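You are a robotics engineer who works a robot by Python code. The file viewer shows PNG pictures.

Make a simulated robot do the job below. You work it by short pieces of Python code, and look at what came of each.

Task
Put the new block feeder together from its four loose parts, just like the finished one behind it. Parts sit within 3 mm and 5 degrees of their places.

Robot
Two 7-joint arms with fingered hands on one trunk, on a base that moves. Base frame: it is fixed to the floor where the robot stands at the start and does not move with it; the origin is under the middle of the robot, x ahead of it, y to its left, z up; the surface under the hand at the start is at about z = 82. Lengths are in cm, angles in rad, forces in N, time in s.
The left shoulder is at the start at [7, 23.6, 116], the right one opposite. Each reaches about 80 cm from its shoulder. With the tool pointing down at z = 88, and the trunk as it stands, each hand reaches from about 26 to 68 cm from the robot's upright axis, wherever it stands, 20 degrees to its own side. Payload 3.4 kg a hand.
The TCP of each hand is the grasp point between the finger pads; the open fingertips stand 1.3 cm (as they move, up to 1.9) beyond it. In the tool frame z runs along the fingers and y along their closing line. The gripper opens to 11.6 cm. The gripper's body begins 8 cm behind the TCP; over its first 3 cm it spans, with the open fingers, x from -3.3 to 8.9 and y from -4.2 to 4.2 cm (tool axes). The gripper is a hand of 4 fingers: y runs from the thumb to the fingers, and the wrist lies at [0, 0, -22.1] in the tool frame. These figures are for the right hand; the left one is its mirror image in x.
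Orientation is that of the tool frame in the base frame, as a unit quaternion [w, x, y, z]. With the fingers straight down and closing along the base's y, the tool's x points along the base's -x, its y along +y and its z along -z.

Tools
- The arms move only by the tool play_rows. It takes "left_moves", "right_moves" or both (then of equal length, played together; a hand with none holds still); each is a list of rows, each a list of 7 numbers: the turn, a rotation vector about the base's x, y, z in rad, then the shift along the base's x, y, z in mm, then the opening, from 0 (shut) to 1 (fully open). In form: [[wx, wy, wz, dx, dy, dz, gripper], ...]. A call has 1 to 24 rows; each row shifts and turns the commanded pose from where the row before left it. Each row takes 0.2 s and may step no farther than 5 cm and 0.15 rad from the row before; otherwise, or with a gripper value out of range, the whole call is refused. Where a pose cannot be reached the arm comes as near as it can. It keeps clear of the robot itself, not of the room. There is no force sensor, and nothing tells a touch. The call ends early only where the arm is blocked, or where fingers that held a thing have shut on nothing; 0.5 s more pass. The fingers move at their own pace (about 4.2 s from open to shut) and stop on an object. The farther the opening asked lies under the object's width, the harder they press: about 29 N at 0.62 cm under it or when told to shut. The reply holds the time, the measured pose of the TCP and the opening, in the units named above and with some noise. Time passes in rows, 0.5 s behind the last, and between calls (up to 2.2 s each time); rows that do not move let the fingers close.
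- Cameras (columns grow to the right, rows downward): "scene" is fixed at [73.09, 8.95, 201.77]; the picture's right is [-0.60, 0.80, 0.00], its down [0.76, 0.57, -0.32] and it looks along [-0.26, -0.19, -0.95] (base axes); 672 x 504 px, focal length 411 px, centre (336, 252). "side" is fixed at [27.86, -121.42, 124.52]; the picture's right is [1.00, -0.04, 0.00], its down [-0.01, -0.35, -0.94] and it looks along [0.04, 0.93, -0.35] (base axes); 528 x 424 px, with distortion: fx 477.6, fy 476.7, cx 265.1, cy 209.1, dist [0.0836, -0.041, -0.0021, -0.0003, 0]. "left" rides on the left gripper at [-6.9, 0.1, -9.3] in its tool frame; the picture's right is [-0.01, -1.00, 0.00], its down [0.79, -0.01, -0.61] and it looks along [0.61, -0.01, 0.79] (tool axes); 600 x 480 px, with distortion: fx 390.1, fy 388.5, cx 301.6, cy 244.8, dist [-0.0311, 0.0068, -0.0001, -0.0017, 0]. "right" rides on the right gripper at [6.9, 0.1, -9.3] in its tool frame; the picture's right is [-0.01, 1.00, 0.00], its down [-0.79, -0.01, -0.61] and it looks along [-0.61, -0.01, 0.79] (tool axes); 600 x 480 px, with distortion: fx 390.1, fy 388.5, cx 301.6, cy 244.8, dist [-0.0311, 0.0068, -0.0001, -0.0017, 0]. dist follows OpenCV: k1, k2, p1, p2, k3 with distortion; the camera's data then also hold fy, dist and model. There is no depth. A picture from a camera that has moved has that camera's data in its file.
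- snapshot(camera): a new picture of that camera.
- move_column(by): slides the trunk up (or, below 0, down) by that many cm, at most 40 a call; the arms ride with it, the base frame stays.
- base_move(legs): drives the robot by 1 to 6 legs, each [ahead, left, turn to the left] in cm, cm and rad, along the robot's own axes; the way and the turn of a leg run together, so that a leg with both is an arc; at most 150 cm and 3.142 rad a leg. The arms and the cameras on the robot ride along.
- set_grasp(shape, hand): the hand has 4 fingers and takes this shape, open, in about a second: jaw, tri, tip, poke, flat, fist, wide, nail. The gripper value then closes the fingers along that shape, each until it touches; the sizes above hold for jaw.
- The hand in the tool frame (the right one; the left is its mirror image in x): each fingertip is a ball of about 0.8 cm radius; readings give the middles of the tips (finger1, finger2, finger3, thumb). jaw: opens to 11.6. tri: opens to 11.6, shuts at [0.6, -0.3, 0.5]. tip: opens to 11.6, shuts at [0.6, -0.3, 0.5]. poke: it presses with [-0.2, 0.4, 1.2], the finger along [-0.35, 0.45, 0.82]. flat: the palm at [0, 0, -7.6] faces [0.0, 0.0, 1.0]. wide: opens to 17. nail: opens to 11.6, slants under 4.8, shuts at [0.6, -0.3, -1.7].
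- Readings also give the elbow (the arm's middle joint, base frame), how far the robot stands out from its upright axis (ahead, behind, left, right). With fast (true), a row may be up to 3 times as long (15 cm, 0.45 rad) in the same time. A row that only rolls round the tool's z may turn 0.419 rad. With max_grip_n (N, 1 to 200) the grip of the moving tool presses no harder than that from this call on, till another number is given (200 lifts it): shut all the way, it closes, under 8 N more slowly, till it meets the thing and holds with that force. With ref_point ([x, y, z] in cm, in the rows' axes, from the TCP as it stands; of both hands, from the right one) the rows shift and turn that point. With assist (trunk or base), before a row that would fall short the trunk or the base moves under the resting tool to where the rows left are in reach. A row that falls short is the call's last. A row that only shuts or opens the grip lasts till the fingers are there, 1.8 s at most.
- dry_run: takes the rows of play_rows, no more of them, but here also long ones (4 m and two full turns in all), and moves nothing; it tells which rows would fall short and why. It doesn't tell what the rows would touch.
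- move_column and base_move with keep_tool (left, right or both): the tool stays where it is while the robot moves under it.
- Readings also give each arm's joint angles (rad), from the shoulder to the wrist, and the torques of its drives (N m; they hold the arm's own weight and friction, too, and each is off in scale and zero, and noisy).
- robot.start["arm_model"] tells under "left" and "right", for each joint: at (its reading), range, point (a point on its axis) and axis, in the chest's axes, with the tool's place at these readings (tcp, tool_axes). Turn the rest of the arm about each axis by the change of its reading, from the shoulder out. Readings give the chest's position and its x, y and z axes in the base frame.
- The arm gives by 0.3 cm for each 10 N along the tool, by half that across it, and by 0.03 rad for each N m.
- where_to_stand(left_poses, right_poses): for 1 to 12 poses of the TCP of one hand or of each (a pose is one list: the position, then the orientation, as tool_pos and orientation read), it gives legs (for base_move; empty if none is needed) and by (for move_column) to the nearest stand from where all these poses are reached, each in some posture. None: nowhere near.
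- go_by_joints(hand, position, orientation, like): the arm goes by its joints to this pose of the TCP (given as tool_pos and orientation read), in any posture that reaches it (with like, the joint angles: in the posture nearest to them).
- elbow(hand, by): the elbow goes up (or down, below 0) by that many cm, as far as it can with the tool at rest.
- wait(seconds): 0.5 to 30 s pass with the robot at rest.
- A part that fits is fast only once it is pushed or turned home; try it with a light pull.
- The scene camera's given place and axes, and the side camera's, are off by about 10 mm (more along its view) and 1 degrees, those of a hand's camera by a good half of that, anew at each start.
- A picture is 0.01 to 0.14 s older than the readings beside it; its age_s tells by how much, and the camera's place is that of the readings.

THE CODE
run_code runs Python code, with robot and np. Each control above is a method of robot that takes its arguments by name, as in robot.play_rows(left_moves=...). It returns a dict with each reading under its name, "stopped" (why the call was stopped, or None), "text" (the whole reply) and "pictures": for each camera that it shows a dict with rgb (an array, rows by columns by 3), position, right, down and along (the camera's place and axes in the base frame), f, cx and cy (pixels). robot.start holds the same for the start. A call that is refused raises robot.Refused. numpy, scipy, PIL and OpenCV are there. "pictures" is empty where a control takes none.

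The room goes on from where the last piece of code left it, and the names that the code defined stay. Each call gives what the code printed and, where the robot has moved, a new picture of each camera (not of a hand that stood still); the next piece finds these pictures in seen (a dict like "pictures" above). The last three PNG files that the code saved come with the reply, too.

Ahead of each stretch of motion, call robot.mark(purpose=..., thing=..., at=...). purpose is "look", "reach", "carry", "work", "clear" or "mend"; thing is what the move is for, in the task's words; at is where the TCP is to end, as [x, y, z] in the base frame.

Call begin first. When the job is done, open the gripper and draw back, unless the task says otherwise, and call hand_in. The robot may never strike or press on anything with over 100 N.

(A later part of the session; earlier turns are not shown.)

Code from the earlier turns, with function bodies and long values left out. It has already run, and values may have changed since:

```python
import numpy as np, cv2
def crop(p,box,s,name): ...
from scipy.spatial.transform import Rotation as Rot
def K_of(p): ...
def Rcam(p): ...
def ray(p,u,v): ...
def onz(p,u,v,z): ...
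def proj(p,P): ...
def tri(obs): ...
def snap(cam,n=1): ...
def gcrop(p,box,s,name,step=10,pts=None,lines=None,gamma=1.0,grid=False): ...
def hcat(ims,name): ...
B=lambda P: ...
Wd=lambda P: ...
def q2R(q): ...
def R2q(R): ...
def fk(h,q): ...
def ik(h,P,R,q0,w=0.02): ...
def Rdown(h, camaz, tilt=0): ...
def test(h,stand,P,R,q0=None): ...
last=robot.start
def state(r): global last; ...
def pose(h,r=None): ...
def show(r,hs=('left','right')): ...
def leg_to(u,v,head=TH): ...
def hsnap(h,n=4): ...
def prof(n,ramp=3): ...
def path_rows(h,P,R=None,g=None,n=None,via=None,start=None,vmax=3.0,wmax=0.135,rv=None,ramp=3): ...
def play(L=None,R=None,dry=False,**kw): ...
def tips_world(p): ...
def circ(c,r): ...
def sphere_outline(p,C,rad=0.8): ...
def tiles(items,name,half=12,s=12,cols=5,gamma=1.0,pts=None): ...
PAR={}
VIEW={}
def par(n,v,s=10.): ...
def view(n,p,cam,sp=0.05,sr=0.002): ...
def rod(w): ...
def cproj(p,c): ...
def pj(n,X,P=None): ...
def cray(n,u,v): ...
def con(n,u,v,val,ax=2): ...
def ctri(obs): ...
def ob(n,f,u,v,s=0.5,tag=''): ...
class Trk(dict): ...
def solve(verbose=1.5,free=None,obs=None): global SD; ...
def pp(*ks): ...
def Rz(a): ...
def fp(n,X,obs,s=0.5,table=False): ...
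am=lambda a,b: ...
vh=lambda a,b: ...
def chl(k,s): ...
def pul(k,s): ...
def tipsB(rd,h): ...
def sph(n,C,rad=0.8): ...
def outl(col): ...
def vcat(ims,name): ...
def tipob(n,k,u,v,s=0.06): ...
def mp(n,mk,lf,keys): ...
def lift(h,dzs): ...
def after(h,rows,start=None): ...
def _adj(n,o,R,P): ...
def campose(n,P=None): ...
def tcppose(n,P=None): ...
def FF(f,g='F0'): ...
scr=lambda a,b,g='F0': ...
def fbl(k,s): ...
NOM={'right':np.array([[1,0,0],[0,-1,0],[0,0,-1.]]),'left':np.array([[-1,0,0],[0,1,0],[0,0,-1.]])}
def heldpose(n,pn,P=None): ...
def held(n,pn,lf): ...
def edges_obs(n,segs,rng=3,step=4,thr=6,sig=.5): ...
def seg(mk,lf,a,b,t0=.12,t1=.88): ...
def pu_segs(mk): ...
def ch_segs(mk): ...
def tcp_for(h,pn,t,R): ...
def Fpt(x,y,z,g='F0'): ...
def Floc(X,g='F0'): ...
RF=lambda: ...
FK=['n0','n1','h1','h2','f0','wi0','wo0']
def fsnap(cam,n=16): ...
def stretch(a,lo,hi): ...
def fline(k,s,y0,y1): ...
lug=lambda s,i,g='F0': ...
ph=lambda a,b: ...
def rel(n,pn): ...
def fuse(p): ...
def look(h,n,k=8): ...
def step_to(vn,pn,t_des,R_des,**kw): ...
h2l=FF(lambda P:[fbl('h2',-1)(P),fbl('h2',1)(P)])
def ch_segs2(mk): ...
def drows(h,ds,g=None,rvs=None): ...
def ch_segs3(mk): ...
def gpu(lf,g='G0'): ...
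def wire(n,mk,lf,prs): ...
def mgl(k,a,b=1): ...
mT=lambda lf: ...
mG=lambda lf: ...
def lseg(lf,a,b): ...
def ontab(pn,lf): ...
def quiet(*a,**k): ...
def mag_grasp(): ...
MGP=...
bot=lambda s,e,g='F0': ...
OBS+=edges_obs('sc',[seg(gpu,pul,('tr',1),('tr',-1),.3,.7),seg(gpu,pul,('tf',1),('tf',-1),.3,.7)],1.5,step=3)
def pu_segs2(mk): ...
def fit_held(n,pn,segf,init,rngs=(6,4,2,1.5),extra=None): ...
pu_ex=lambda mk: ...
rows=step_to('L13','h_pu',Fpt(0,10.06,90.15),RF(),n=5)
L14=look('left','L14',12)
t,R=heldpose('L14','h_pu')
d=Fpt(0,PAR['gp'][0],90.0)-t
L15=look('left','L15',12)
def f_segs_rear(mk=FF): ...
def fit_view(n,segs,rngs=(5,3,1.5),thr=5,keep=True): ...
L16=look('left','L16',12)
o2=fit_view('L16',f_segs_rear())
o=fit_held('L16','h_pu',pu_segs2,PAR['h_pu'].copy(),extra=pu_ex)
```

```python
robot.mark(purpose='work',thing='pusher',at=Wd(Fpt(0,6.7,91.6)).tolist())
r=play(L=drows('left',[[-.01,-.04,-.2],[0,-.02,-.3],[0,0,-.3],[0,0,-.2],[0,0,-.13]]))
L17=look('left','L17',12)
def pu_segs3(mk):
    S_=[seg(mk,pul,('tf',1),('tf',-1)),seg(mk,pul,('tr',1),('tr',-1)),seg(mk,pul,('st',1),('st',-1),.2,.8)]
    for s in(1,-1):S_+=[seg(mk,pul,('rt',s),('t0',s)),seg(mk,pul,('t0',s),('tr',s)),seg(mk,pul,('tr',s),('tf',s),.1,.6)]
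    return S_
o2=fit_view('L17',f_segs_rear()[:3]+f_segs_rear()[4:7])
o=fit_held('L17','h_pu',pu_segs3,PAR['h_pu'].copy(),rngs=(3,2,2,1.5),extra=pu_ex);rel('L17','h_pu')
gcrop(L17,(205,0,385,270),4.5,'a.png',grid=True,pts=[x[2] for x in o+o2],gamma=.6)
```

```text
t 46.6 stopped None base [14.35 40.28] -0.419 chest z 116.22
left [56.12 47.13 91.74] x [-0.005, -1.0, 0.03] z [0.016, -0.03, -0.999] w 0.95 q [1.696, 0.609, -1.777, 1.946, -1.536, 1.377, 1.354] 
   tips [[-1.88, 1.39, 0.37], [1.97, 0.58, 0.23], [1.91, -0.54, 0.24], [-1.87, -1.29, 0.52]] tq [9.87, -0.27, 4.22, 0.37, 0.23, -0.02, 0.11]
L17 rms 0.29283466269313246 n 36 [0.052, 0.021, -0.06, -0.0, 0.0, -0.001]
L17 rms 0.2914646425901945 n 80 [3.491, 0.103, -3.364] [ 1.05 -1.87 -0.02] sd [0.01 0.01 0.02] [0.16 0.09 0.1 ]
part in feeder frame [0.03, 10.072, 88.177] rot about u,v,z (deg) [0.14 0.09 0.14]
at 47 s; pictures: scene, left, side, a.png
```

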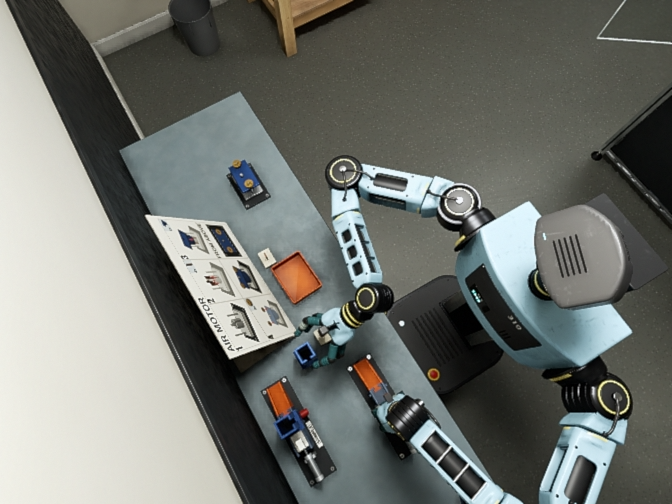

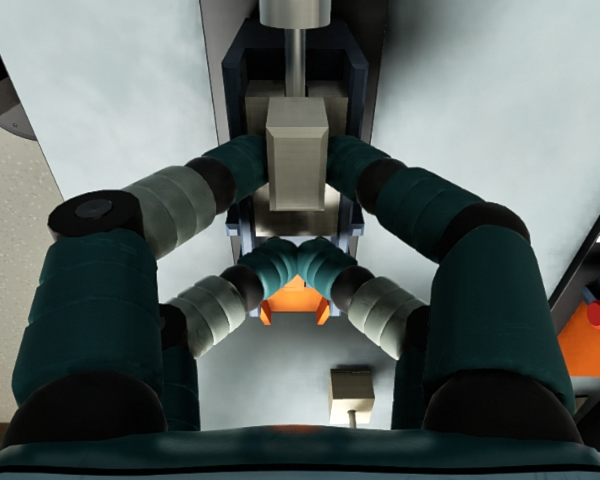

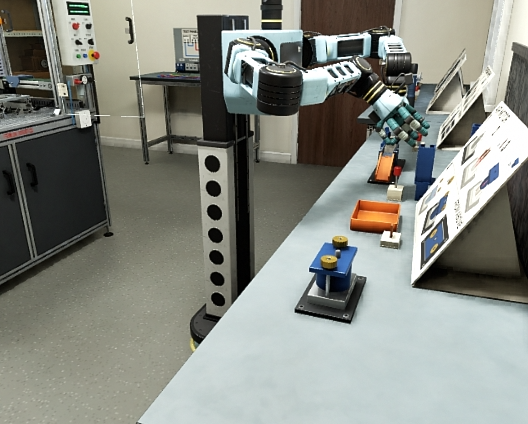

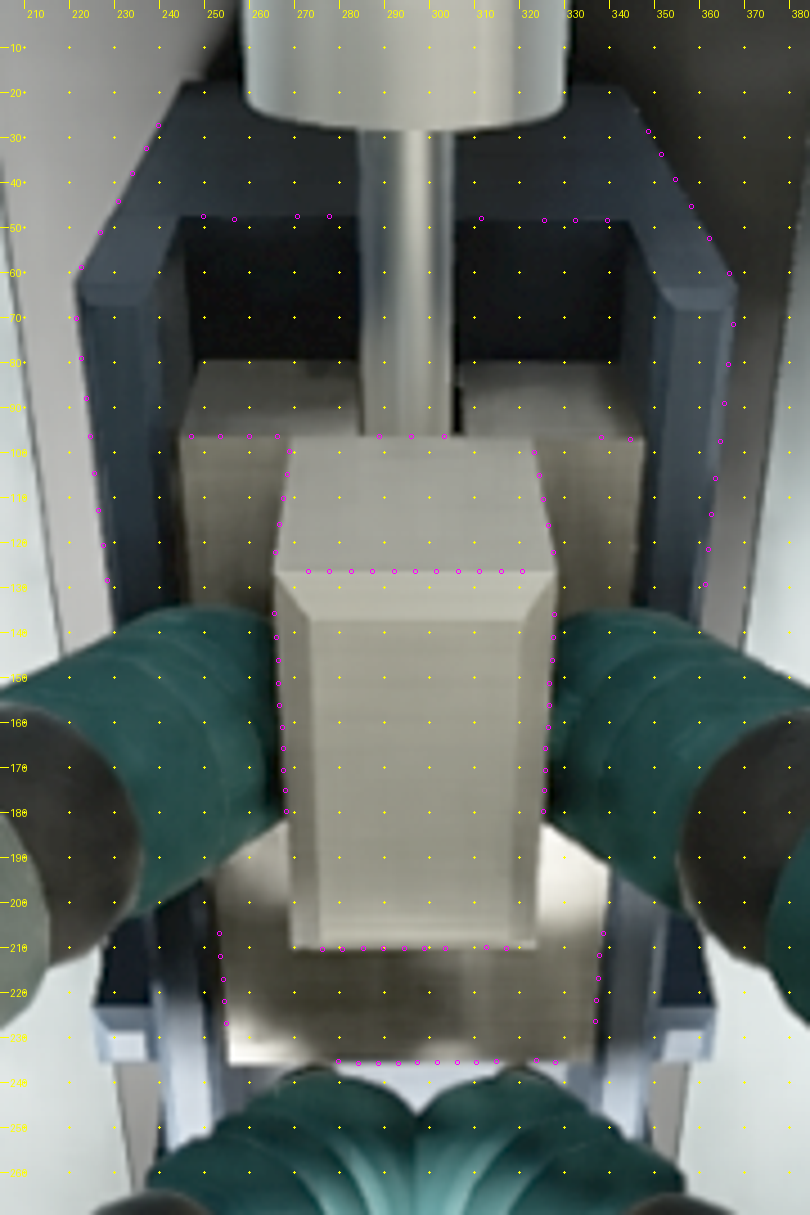

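```python
robot.mark(purpose='clear',thing='pusher',at=Wd([53,59,97]).tolist())
r=play(L=[[0,0,0,0,0,0,0.27]])
Pg,Rg=mag_grasp()
l0=lift('left',[.6,1.2,1.4]);sl=after('left',l0)
Lr=l0+path_rows('left',[53,59,97],Rdown('left',90),0.6,n=9,start=sl,via=[sl[0]+[0,1,2.5]],ramp=2)
Rr=path_rows('right',Pg,Rg,0.5,n=12,start=tcppose('R13'),via=[Pg+[-.3,0,3]])
robot.mark(purpose='reach',thing='magazine (right hand); left hand draws back from the pusher',at=Wd(Pg).tolist())
r=play(Lr,Rr)
R18=look('right','R18',12);L18=look('left','L18',12)
MGP2=MGP+[('w',1,1),('w',-1,1),('f0',-1,-1),('tb',-1,-1),('l0',-1,-1),('li',-1,1),('li',-1,-1)]
gcrop(R18,(160,120,440,330),5,'a.png',grid=True,gamma=.7,pts=[pj('R18',mT(mgl(*k))(PAR))[0] for k in MGP2])
print((tipsB(last,'right')-np.r_[PAR['mg0'][:2],0]))
```

```text
t 48.0 stopped None base [14.35 40.28] -0.419 chest z 116.06
left [56.22 47.15 91.57] x [-0.008, -0.999, 0.034] z [0.015, -0.035, -0.999] w 3.13 q [1.695, 0.609, -1.777, 1.948, -1.538, 1.374, 1.354] 
   tips [[-1.93, 2.45, 0.4], [1.91, 2.34, 0.42], [1.88, -2.32, 0.41], [-1.92, -2.38, 0.45]] tq [11.35, 0.47, 5.6, 0.71, 0.12, -0.08, 0.08]
t 50.9 stopped None base [14.35 40.28] -0.419 chest z 116.12
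left [52.96 58.94 96.78] x [0.002, -1.0, -0.001] z [0.006, 0.001, -1.0] w 6.86 q [1.829, 1.056, -1.738, 2.213, -1.443, 1.539, 1.183] 
   tips [[-1.93, 4.2, 0.47], [1.93, 4.2, 0.38], [1.85, -4.13, 0.34], [-1.93, -4.23, 0.48]] tq [8.56, -1.12, 5.07, -0.17, 0.08, 0.02, 0.12]
right [67.07 24.18 93.39] x [0.645, 0.001, 0.764] z [0.764, 0.005, -0.645] w 5.83 q [1.227, 0.918, -1.499, 2.199, -2.709, 1.292, -0.183] 
   tips [[1.87, 3.65, 0.55], [-1.89, 3.73, 0.48], [-1.88, -3.69, 0.56], [1.84, -3.68, 0.38]] tq [8.76, 0.62, 5.99, 1.11, -0.63, -0.09, 0.1]
[[ 1.36 -3.38 94.45]
 [-1.12 -3.46 91.63]
 [-1.08  3.96 91.6 ]
 [ 1.18  3.95 94.56]]
at 51 s; pictures: scene, right, left, side, a.png
```

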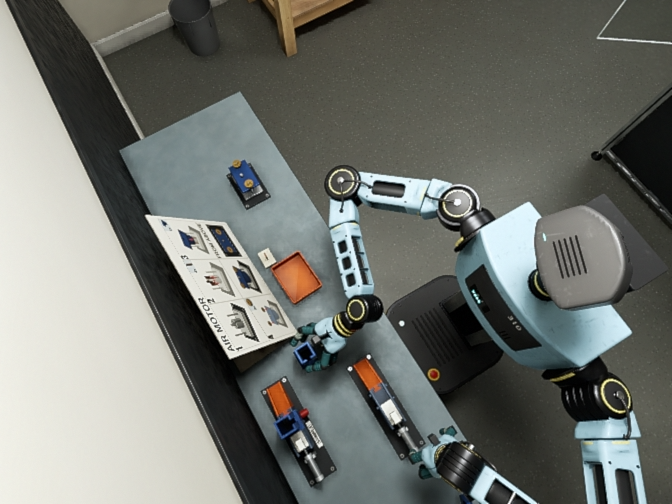

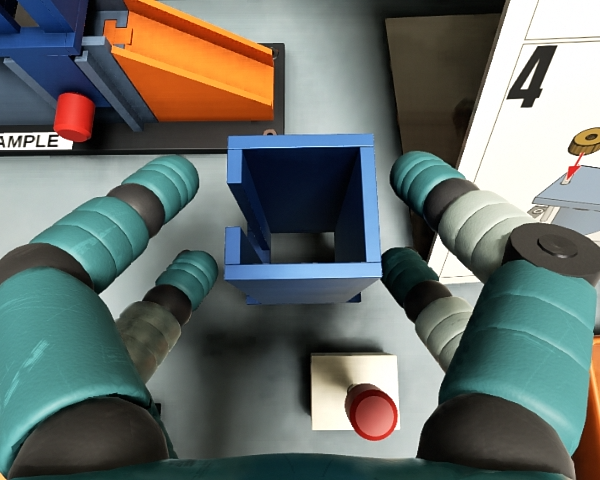

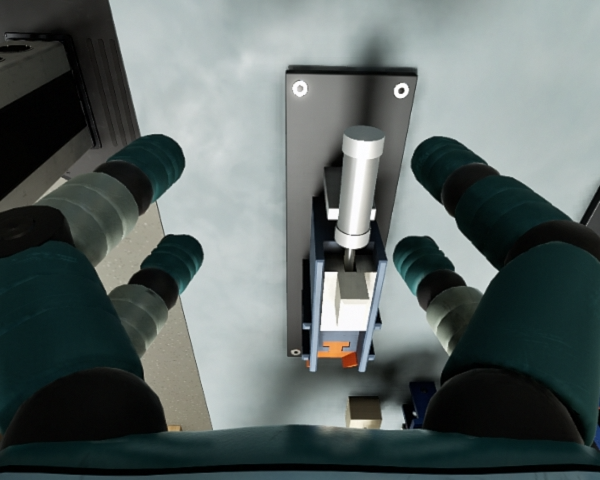

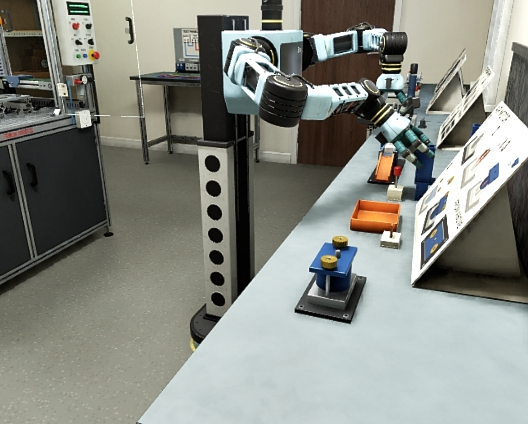

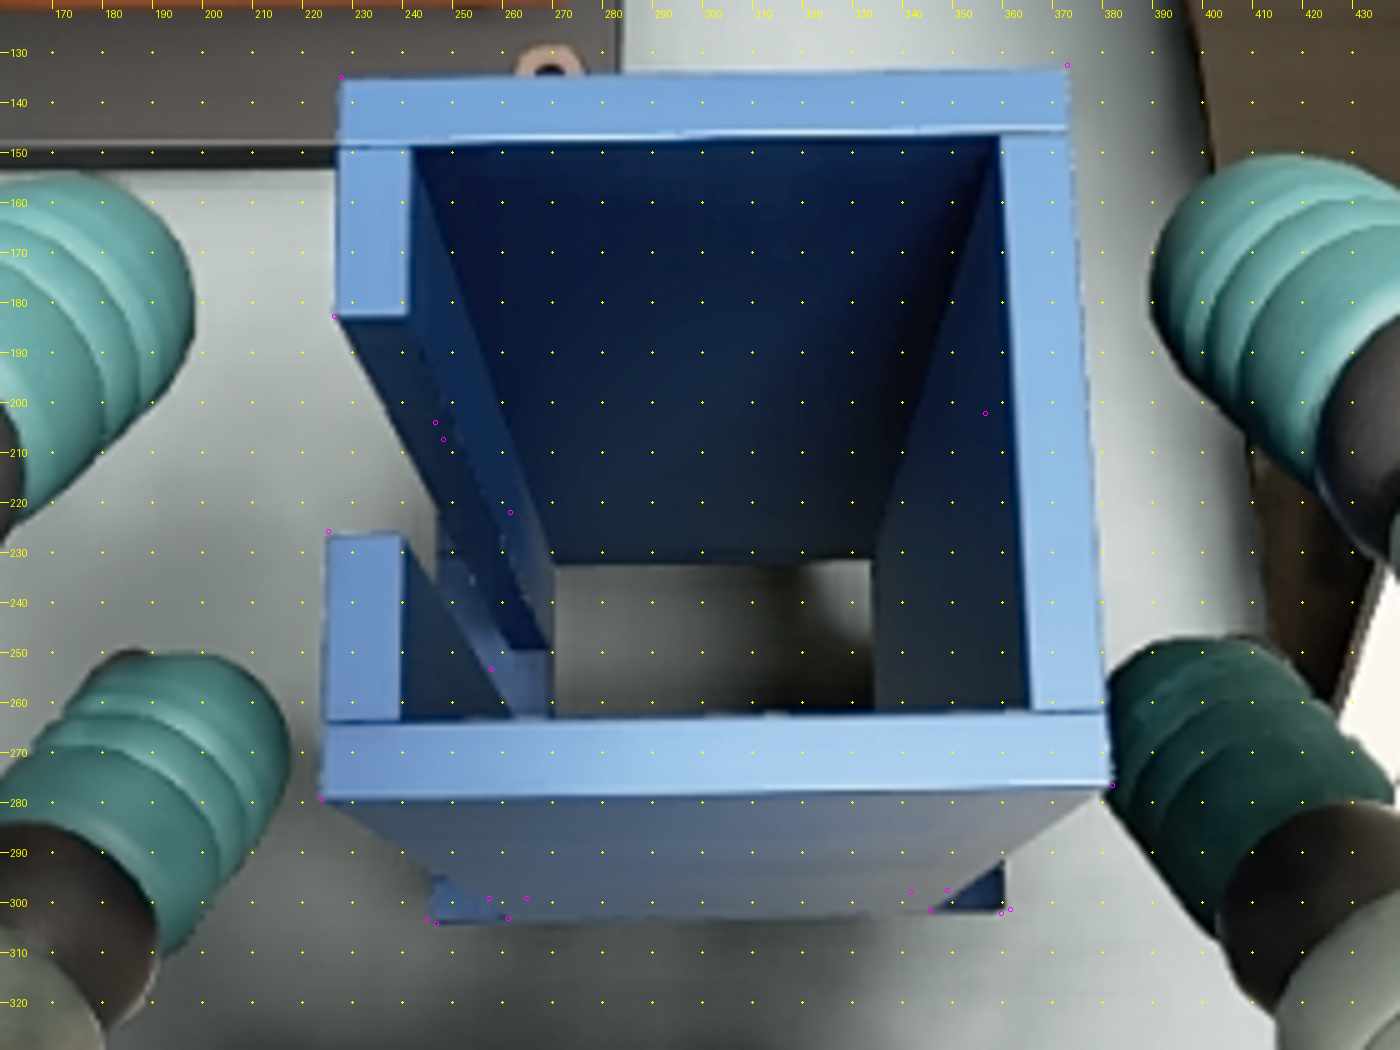

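```python
for k,a,b,x,y in[('t',1,1,227.7,135.8),('t',1,-1,372.8,133.1),('t',-1,1,223.7,279.8),('t',-1,-1,382,276.9),('w',1,1,226.6,183),('w',-1,1,224.7,226.3),('f0',-1,1,246.6,304.6),('f0',-1,-1,360.3,302.3),('tb',-1,1,261,303.7),('tb',-1,-1,345.5,301.7)]:ob('R18',mT(mgl(k,a,b)),x,y,.5,'mg'+k)
r=play(R=[drows('right',[[-.03,-.12,.03]],.46)[0],drows('right',[[-.03,-.12,.03]],.42)[0],[0,0,0,0,0,0,.27]])
R19=look('right','R19',12)
hcat([gcrop(L18,(280,230,400,385),7,None,grid=True,gamma=.8,pts=mp('L18',FF,fbl,FK+['wo1'])+[pj('L18',lug(s,i)(PAR))[0] for s in(1,-1) for i in range(4)]),gcrop(L18,(290,78,312,100),12,None,step=5,grid=True),gcrop(L18,(390,80,412,102),12,None,step=5,grid=True)],'a.png')
```

```text
t 52.1 stopped None base [14.35 40.28] -0.419 chest z 116.12
right [67.07 23.71 93.53] x [0.647, 0.001, 0.763] z [0.763, 0.005, -0.647] w 3.79 q [1.227, 0.93, -1.496, 2.203, -2.705, 1.285, -0.188] 
   tips [[1.99, 2.42, 0.36], [-1.94, 2.43, 0.46], [-1.89, -2.52, 0.45], [1.92, -2.54, 0.27]] tq [9.72, 0.79, 6.06, 1.24, -0.62, -0.05, 0.1]
at 52 s; pictures: scene, right, side, a.png
```

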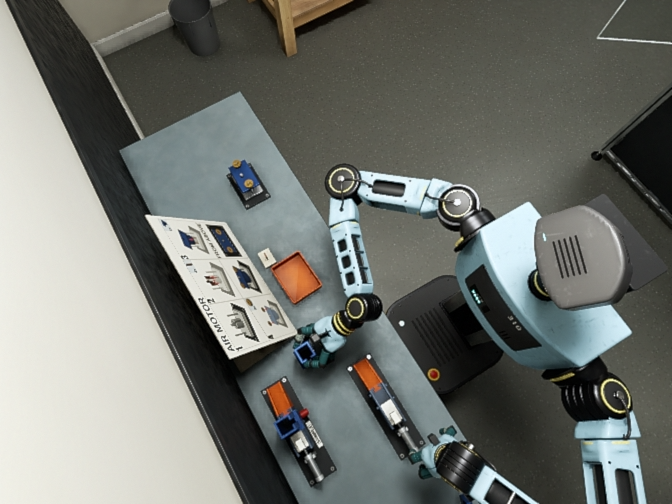

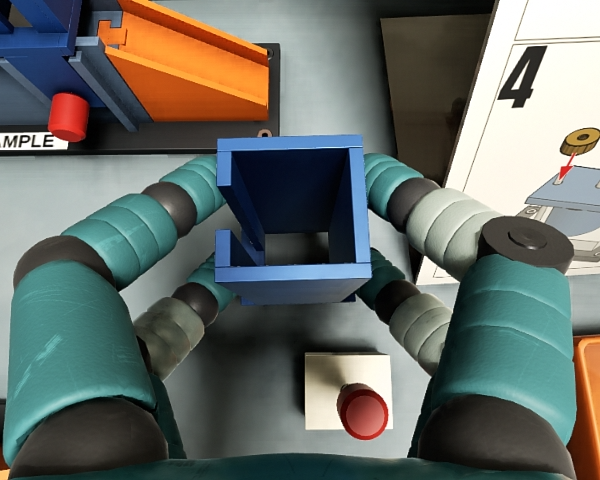

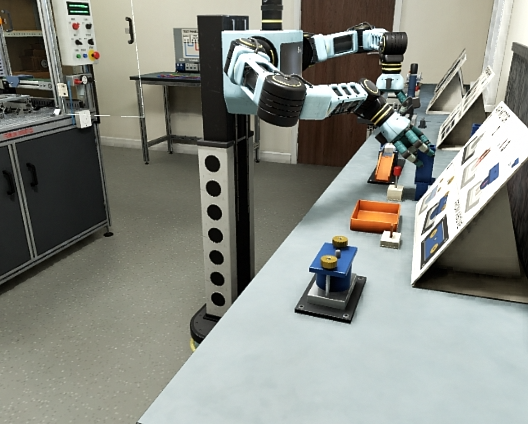

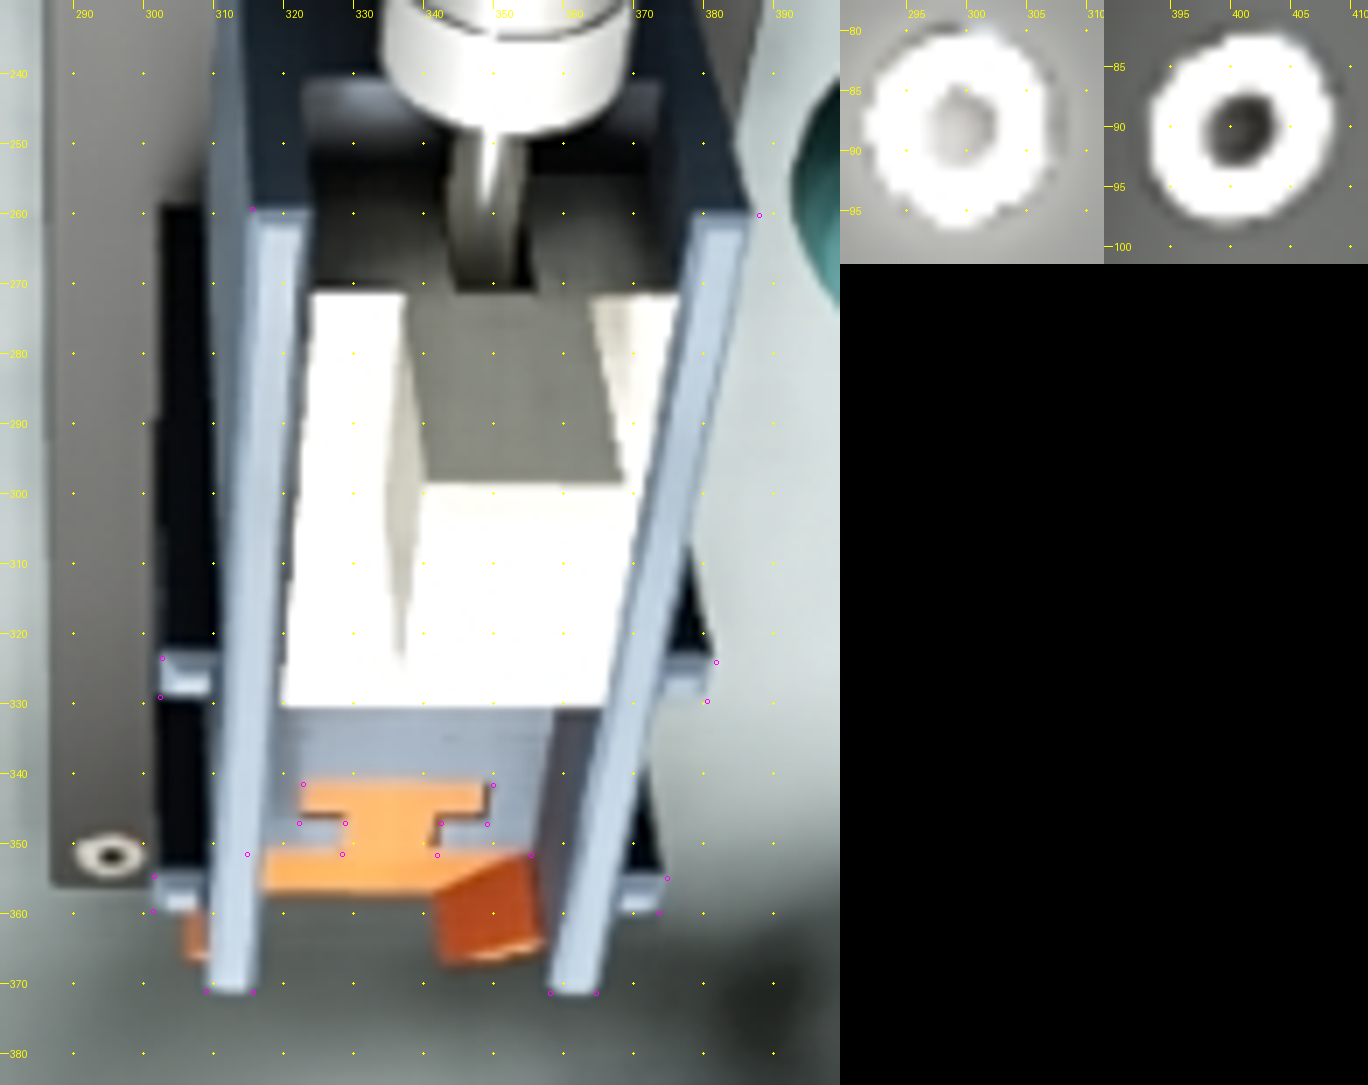

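```python
for a,b,x,y in[(-1,1,299.6,88.3),(1,1,400.8,90.3),(-1,0,295.4,351.8)]:ob('L18',scr(a,b),x,y,.3,'screw')
for k,s,x,y in[('wo1',-1,315,259.3),('wo1',1,387.2,259.8),('wi1',-1,323.7,259.3),('wi1',1,378.5,259.8),('wo0',-1,308.7,371.3),('wi0',-1,315.7,371.4),('wi0',1,357.8,371.7),('wo0',1,364.8,371.8),('h2',-1,322.3,340.8),('h2',1,349.6,341.2),('f1',-1,323,240.6),('f1',1,373.8,241)]:ob('L18',FF(fbl(k,s)),x,y,.5,k)
for s,i,x,y in[(-1,3,302.4,322.4),(-1,2,302.2,329),(-1,1,301.5,353.7),(-1,0,301.5,359.7),(1,3,381.4,323),(1,1,374.5,354.2)]:ob('L18',lug(s,i),x,y,.5,'lug')
solve(1.5);pp('mg','lug','fb','F0','mgG')
def mg_segs(mk):
    S_=[seg(mk,mgl,('t',1,1),('t',1,-1),.05,.95),seg(mk,mgl,('t',1,-1),('t',-1,-1),.05,.95),seg(mk,mgl,('t',1,1),('w',1,1)),seg(mk,mgl,('t',-1,1),('w',-1,1)),seg(mk,mgl,('t',-1,1),('t',-1,-1),.05,.95),seg(mk,mgl,('f0',-1,1),('f0',-1,-1),.03,.97)]
    for s in(1,-1):S_+=[seg(mk,mgl,('t',-1,s),('tb',-1,s),.05,.4)]+[seg(mk,mgl,('f1',-1,s),('f1',1,s),.015,.06)]*3
    return S_
def set_held(n,pn,t,R):
    tp,tR=tcppose(n);Rn=tR@NOM[VIEW[n]['cam']];return np.r_[Rn.T@(t-tp),Rot.from_matrix(Rn.T@R).as_rotvec()]
init=set_held('R19','h_mg',np.r_[PAR['mg0'][:2],PAR['zt']],Rz(PAR['mg0'][2]))
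par('h_mg',init,[1,1,1,.2,.2,.2])
o=[('R19',held('R19','h_mg',mgl(k,a,b)),np.array([x,y]),1,'') for k,a,b,x,y in[('t',1,1,217.5,138),('t',1,-1,362,134),('t',-1,1,215,282),('t',-1,-1,371,278),('f0',-1,1,241,305),('f0',-1,-1,355,302)]]
print(quiet(free=['h_mg'],obs=o))
o=fit_held('R19','h_mg',mg_segs,PAR['h_mg'].copy(),rngs=(3,2,1.5))
t,R=heldpose('R19','h_mg');print(t,np.degrees(Rot.from_matrix(R).as_rotvec()))
gcrop(R19,(190,120,400,320),5,'a.png',pts=[x[2] for x in o])
P,Rt=tcp_for('right','h_mg',Fpt(0,3.02,90.8),RF());print(P,Rt)
r0=lift('right',[.4,1,1.6]);s0=after('right',r0,tcppose('R19'))
rows=r0+path_rows('right',P,Rt,n=17,start=s0,via=[s0[0]+[0,1,9],P+[2,-3,3]],ramp=2)
print(np.array([after('right',rows[:i],tcppose('R19'))[0] for i in range(1,21)]))
play(R=rows,dry=True)
```

```text
rms 0.7727806121695645 n 412
  res 230 R10 wi0 [206.  244.8] [1.64 0.02]
mg [2.003, 2.003, 13.826, 0.6, 4.43, 4.997, 2.768, 2.959, -1.416, 1.41, -0.031, 1.093] +- [0.007, 0.007, 0.04, 0.007, 0.035, 0.034, 0.011, 0.021, 0.016, 0.018, 0.038, 0.075]
lug [2.71, 0.961, 1.567, 89.551, 4.447, 5.052] +- [0.007, 0.008, 0.008, 0.048, 0.019, 0.022]
fb [88.089, 89.899, 2.108, 1.607, 11.023, 0.538, 0.567, 1.052, 1.25] +- [0.049, 0.047, 0.005, 0.004, 0.023, 0.005, 0.006, 0.005, 0.007]
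F0 [56.074, 40.442, -0.009] +- [0.024, 0.031, 0.001]
mgG [0.012, 3.032, 85.619] +- [0.015, 0.015, 0.059]
rms 0.5400063709780822 n 6
R19 rms 0.7343434375794571 n 155 [-8.494, 0.034, -7.656] [ 0.21 49.54  0.9 ] sd [0.01 0.01 0.01] [0.07 0.03 0.06]
[67.32 23.83 82.13] [-0.11 -0.19  1.09]
[ 56.16  43.15 102.23] [[ 0.02  1.    0.02]
 [ 0.65 -0.02  0.76]
 [ 0.76 -0.   -0.65]]
[[ 66.97  23.78  93.96]
 [ 66.97  23.78  94.96]
 [ 66.97  23.78  96.56]
 [ 66.94  23.91  97.36]
 [ 66.74  24.43  98.88]
 [ 66.35  25.26 100.21]
 [ 65.81  26.33 101.3 ]
 [ 65.17  27.55 102.16]
 [ 64.47  28.85 102.82]
 [ 63.72  30.2  103.32]
 [ 62.95  31.58 103.69]
 [ 62.17  32.97 103.93]
 [ 61.37  34.38 104.08]
 [ 60.57  35.78 104.13]
 [ 59.75  37.18 104.08]
 [ 58.94  38.58 103.94]
 [ 58.13  39.96 103.69]
 [ 57.32  41.3  103.29]
 [ 56.53  42.58 102.68]
 [ 56.16  43.15 102.23]]
every row is in reach
right fingertips at the last pose, as now bent (base frame): [[71.1, 19.6, 103.4], [70.1, 17.4, 100.5], [65.6, 19.3, 100.5], [66.4, 21.5, 103.5]]
at 52 s; pictures: scene, side, a.png
```

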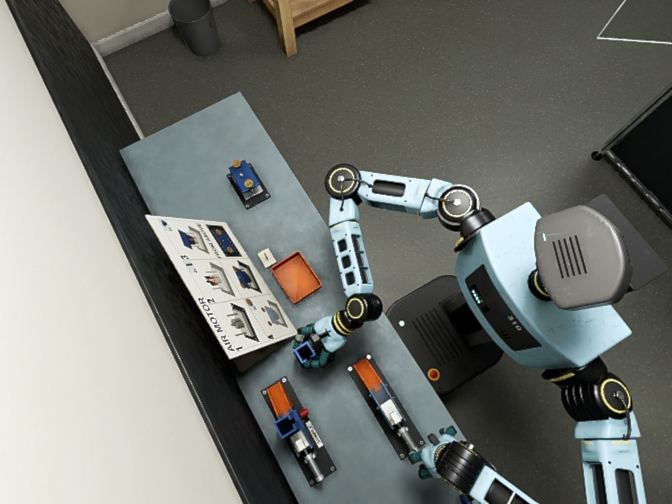

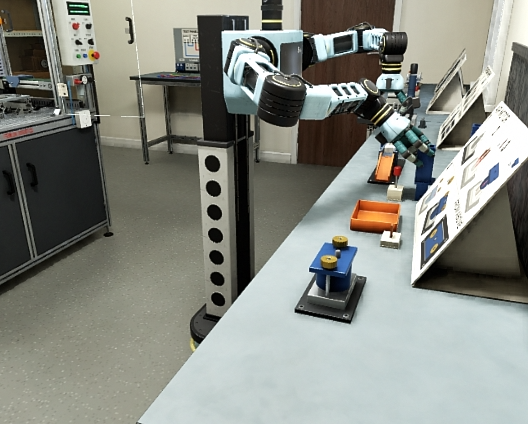

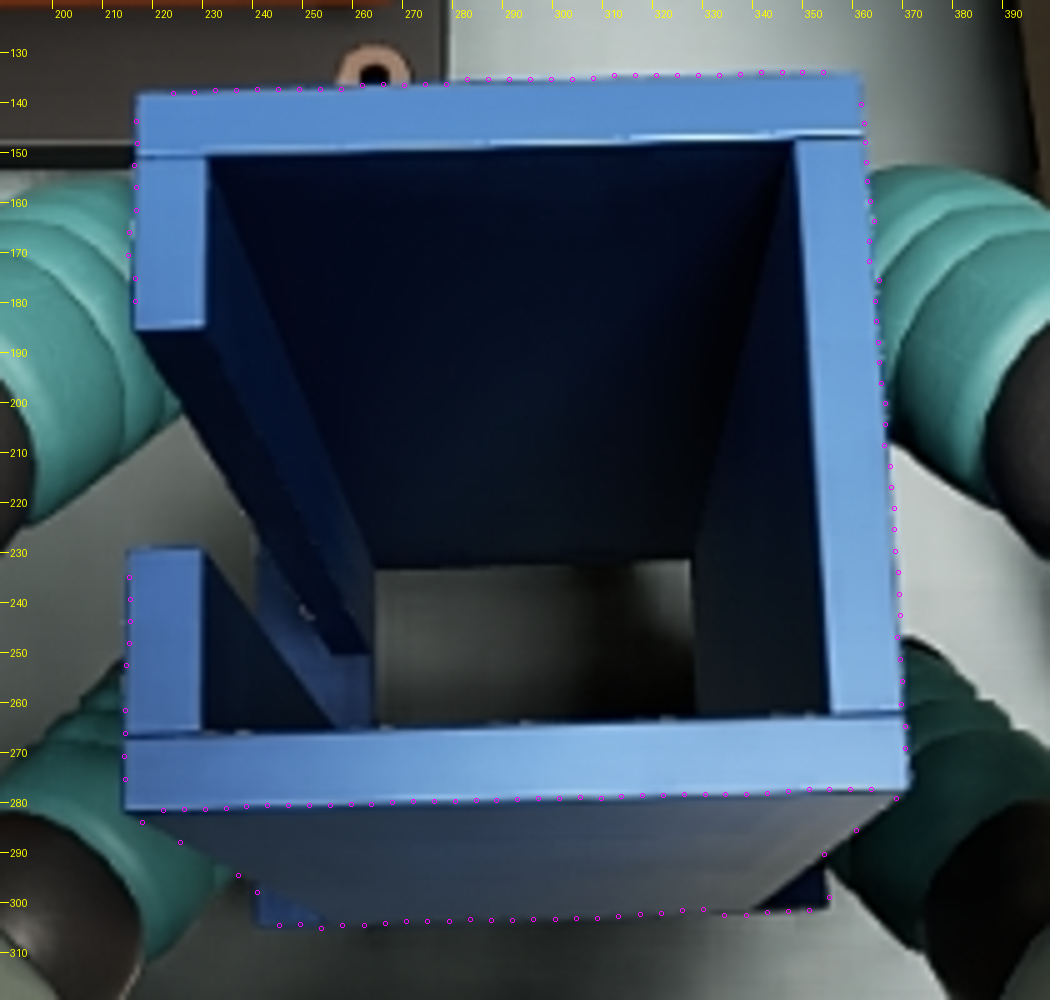

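```python
robot.mark(purpose='carry',thing='magazine',at=Wd(P).tolist())
r=play(R=rows)
R20=look('right','R20',12);L20=look('left','L20',12)
o=fit_held('R20','h_mg',mg_segs,PAR['h_mg'].copy());rel('R20','h_mg')
LUGP=lambda n:[pj(n,lug(s,i)(PAR))[0] for s in(1,-1) for i in range(4)]
gcrop(R20,(215,215,385,345),8,'a.png',grid=True,gamma=.7,pts=[x[2] for x in o]+mp('R20',FF,fbl,FK)+LUGP('R20'))
MGL=[(k,a,b) for k in('l0','li') for a in(1,-1) for b in(1,-1)]+[('f0',1,1),('f0',1,-1),('f1',1,1),('f1',1,-1)]
gcrop(L20,(280,300,410,435),8,'b.png',grid=True,gamma=.6,pts=[pj('L20',held('R20','h_mg',mgl(*k))(PAR))[0] for k in MGL])
```

```text
t 57.4 stopped None base [14.35 40.28] -0.419 chest z 116.11
right [ 56.32  43.16 102.18] x [0.02, 0.646, 0.763] z [0.02, 0.762, -0.647] w 3.79 q [1.37, 0.747, -1.335, 1.988, -1.318, 0.915, -2.03] 
   tips [[1.99, 2.42, 0.36], [-1.94, 2.43, 0.46], [-1.89, -2.52, 0.45], [1.85, -2.53, 0.23]] tq [11.22, -0.3, 7.21, 0.46, 0.26, -0.85, 0.14]
R20 rms 0.5810064693679176 n 158 [-8.498, 0.038, -7.672] [ 0.25 49.46  0.81] sd [0.01 0.01 0.01] [0.06 0.03 0.06]
part in feeder frame [0.089, 3.093, 90.724] rot about u,v,z (deg) [ 0.23 -0.07 -0.29]
at 57 s; pictures: scene, right, side, a.png, b.png
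```

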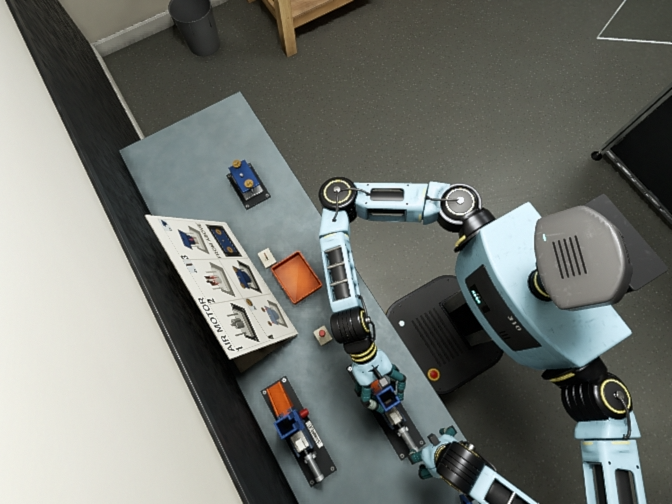

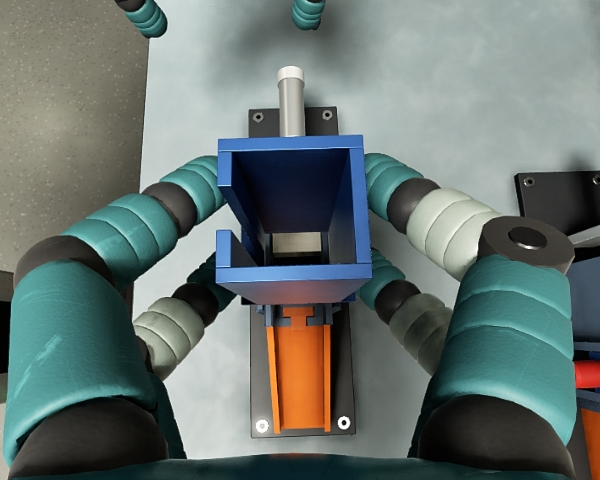

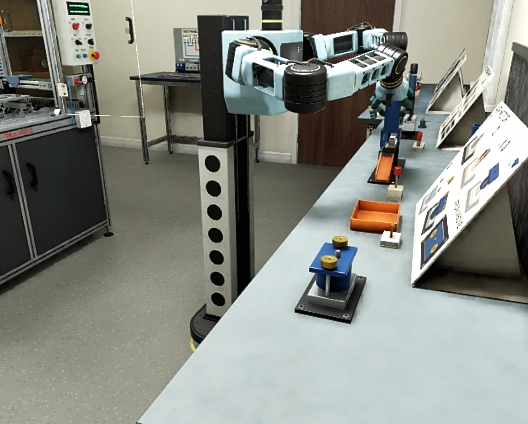

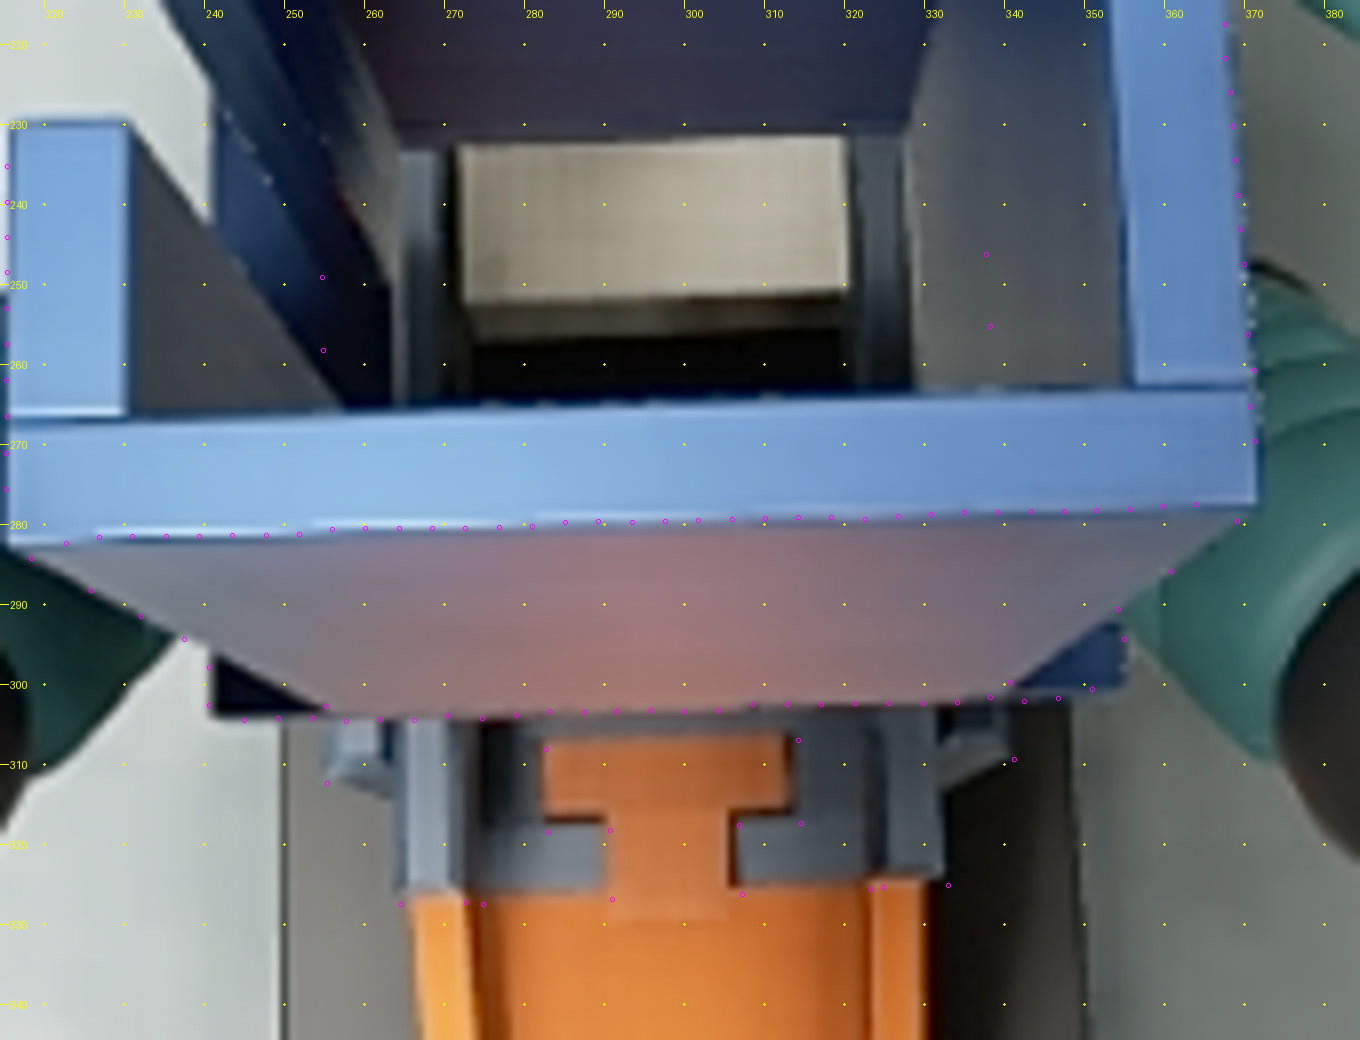

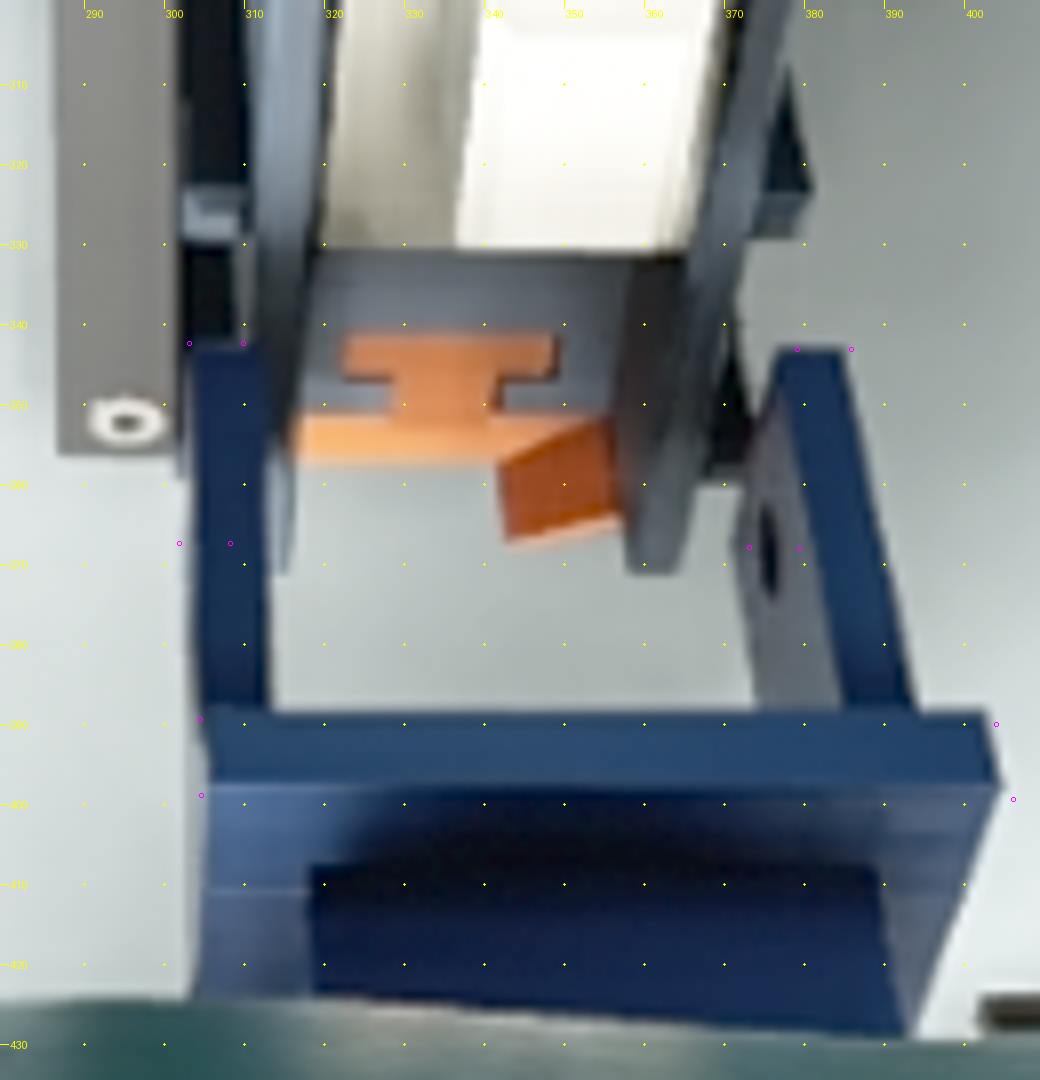

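```python
par('mt',[.56],.2)
def mgl(k,a,b=1):
    def f(P):
        tx,ty,H,ww,z0,z1,fy,fe,l0,l1,hx,hz=P['mg'];fx=fe if a>0 else -tx;lx=l1 if a>0 else l0;fi=fy-P['mt'][0]
        return np.array(dict(t=(a*tx,b*ty,H),tb=(a*tx,b*ty,z1),w=(a*ww,ty,H),wb=(a*ww,ty,z1),f1=(fx,b*fy,z1),f0=(fx,b*fy,z0),l0=(lx,b*fy,0),l1=(lx,b*fy,z0),li=(lx,b*fi,0),li1=(lx,b*fi,z0),h=(hx,b*fy,hz),hi=(hx,b*fi,hz))[k])
    return f
for k,s,x,y in[('wo0',-1,263.8,326.3),('wo0',1,332.3,324),('h2',-1,282,307),('h2',1,313.7,305.9),('h1',-1,282.3,317.5),('h1',1,314,316.4),('n1',-1,290,317.2),('n1',1,306.6,316.5),('n0',1,306.7,325.2),('f0',-1,274,326.2)]:ob('R20',FF(fbl(k,s)),x,y,.5,k)
ob('R20',lug(-1,0),255,311.8,.5);ob('R20',lug(1,0),340.7,308.8,.5)
def blob(n,u,v,rad=4.5):
    g=VIEW[n]['rgb'].astype(float).mean(2)
    for it in range(4):
        yy,xx=np.mgrid[int(v)-8:int(v)+9,int(u)-8:int(u)+9];m=(xx-u)**2+(yy-v)**2<rad**2;a=g[yy,xx];w=np.clip((np.percentile(a[m],75)+a[m].min())/2-a,0,None)*m
        u,v=(w*xx).sum()/w.sum(),(w*yy).sum()/w.sum()
    return u,v
for a,b,rad in[(-1,0,4.5),(1,0,4.5),(-1,1,3.5),(1,1,3.5)]:
    q=pj('R20',scr(a,b)(PAR))[0];c=blob('R20',*q,rad);print(q,np.round(c,1));ob('R20',scr(a,b),*c,.3,'screw')
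for a,b,rad in[(-1,1,5),(1,1,5)]:
    q=pj('L20',scr(a,b)(PAR))[0];c=blob('L20',*q,rad);print(q,np.round(c,1));ob('L20',scr(a,b),*c,.3,'screw')
ob('L20',scr(-1,0),295.3,352.2,.3)
for k,s,x,y in[('wi0',1,357.6,371.5),('wo0',1,364.5,371.5),('h2',-1,322.1,341),('h2',1,349.5,341.2)]:ob('L20',FF(fbl(k,s)),x,y,.5,k)
for s,i,x,y in[(-1,3,302.3,322.6),(-1,2,302.1,329.3),(1,3,381.3,323.2),(1,2,379.8,329.4)]:ob('L20',lug(s,i),x,y,.5,'lug')
par('m20',PAR['h_mg'].copy(),[1,1,1,.2,.2,.2]);hm=lambda lf:held('R20','m20',lf)
OBS+=edges_obs('R20',mg_segs(hm),1.5,step=12)
for k,a,b,x,y in[('f0',-1,1,240.8,304.3),('f0',-1,-1,355.3,300.7)]:ob('R20',hm(mgl(k,a,b)),x,y,.4,'m'+k)
for k,a,b,x,y in[('l0',1,1,303.6,342.6),('li',1,1,312,342.7),('li',1,-1,376.3,342.8),('l0',1,-1,384.8,342.8),('f0',1,1,305,388),('f0',1,-1,402.5,388.2),('f1',1,1,305.3,397.3),('f1',1,-1,404.7,397.8),('li1',1,1,None,None),('li',-1,-1,370.7,367.3),('hi',1,-1,375.7,368.5),('tb',1,1,318.2,407.3),('tb',1,-1,388.7,407.6)]:
    if x:ob('L20',hm(mgl(k,a,b)),x,y,.4,'m'+k)
solve(1.3);pp('mg','mt','lug','fb','v_R20','v_L20');t,R=rel('R20','m20')
for a in(1,-1):
    for b in(1,-1):print(a,b,Floc(hm(mgl('li',a,b))(PAR)).round(3).tolist())
```

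```text
[262.15 426.04] [261.8 425.5]
[343.84 422.97] [343.6 422.2]
[258.32 118.2 ] [258.  116.6]
[327.29 115.92] [326.8 114.4]
[300.16  88.52] [300.7  87.7]
[401.65  91.  ] [401.3  90.6]
rms 0.7952877274054971 n 511
  res 230 R10 wi0 [206.  244.8] [1.62 0.04]
  res 236 R10 lug [447.5 187. ] [-1.38 -0.25]
  res 497 R20 mf0 [240.8 304.3] [1.44 0.66]
mg [2.001, 1.998, 13.809, 0.599, 4.393, 4.971, 2.748, 2.976, -1.415, 1.398, -0.024, 1.043] +- [0.005, 0.005, 0.029, 0.007, 0.022, 0.02, 0.006, 0.017, 0.016, 0.016, 0.034, 0.035]
mt [0.583] +- [0.016]
lug [2.712, 0.958, 1.566, 89.56, 4.442, 5.057] +- [0.006, 0.007, 0.007, 0.043, 0.018, 0.02]
fb [88.1, 89.913, 2.11, 1.608, 11.037, 0.539, 0.566, 1.053, 1.251] +- [0.044, 0.042, 0.005, 0.004, 0.021, 0.005, 0.006, 0.004, 0.006]
v_R20 [0.04, -0.052, -0.054, -0.0, 0.001, -0.0] +- [0.027, 0.038, 0.033, 0.001, 0.001, 0.001]
v_L20 [0.002, -0.004, 0.047, 0.0, 0.001, 0.001] +- [0.03, 0.032, 0.035, 0.001, 0.001, 0.001]
part in feeder frame [0.105, 3.031, 90.706] rot about u,v,z (deg) [ 0.24  0.08 -0.14]
1 1 [-2.056, 4.435, 90.715]
1 -1 [2.272, 4.425, 90.709]
-1 1 [-2.063, 1.622, 90.703]
-1 -1 [2.266, 1.611, 90.698]
at 57 s; pictures: none, as the robot has not moved
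```

```python
PAR['h_mg']=PAR['m20'].copy()
r=play(R=drows('right',[[-.05,-.01,-.2],[-.04,-.01,-.25],[-.015,0,-.2]]))
def mg_check(i):
    rn,ln,pn='R%d'%i,'L%d'%i,'m%d'%i
    look('right',rn,10);look('left',ln,10);o=[]
    for it in range(2):
        o=[]
        for n,L in((rn,[(-1,0,4.5),(1,0,4.5),(-1,1,3.5),(1,1,3.5)]),(ln,[(-1,1,5),(1,1,5),(-1,0,2.5)])):
            for a,b,rad in L:
                q=pj(n,scr(a,b)(PAR))[0]
                if q[1]<445:o.append((n,scr(a,b),np.array(blob(n,*q,rad)),.3,'screw'))
        quiet(free=['v_'+rn,'v_'+ln],obs=o)
    par(pn,PAR['h_mg'].copy(),[.3,.3,.3,.03,.03,.03]);hm=lambda lf:held(rn,pn,lf)
    for rng in(3,2,1.3):
        e=edges_obs(rn,mg_segs(hm),rng,step=10)+edges_obs(rn,[seg(FF,fbl,('f0',s),('n0',s)) for s in(1,-1)],rng,step=4)
        e+=edges_obs(ln,[seg(hm,mgl,('li',1,b),('li1',1,b),.45,.9) for b in(1,)]+[seg(hm,mgl,('l0',1,-1),('l1',1,-1),.3,.9),seg(hm,mgl,('f0',1,1),('f0',1,-1),.15,.65)],rng,step=4)
        s=quiet(2,free=['v_'+rn,'v_'+ln,pn],obs=o+e)
    print(s,PAR[pn]-PAR['h_mg']);rel(rn,pn);PAR['h_mg']=PAR[pn].copy()
    hcat([gcrop(VIEW[rn],(215,215,385,375),4.5,None,gamma=.7,pts=[x[2] for x in o+e if x[0]==rn]),gcrop(VIEW[ln],(280,280,410,435),5.5,None,gamma=.6,pts=[x[2] for x in o+e if x[0]==ln])],'a.png')
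mg_check(21)
```

```text
t 58.5 stopped None base [14.35 40.28] -0.419 chest z 116.11
right [ 56.2   43.21 101.57] x [0.02, 0.646, 0.763] z [0.02, 0.762, -0.647] w 3.79 q [1.36, 0.75, -1.342, 1.991, -1.328, 0.906, -2.033] 
   tips [[1.99, 2.42, 0.36], [-1.94, 2.43, 0.46], [-1.89, -2.52, 0.45], [1.85, -2.53, 0.23]] tq [10.47, -0.3, 7.13, 0.31, 0.34, -0.81, 0.06]
rms 0.6154639757614212 n 105 [-0.    0.01 -0.01 -0.   -0.   -0.  ]
part in feeder frame [-0.019, 3.066, 90.152] rot about u,v,z (deg) [ 0.22  0.12 -0.35]
at 58 s; pictures: scene, right, side, a.png
```

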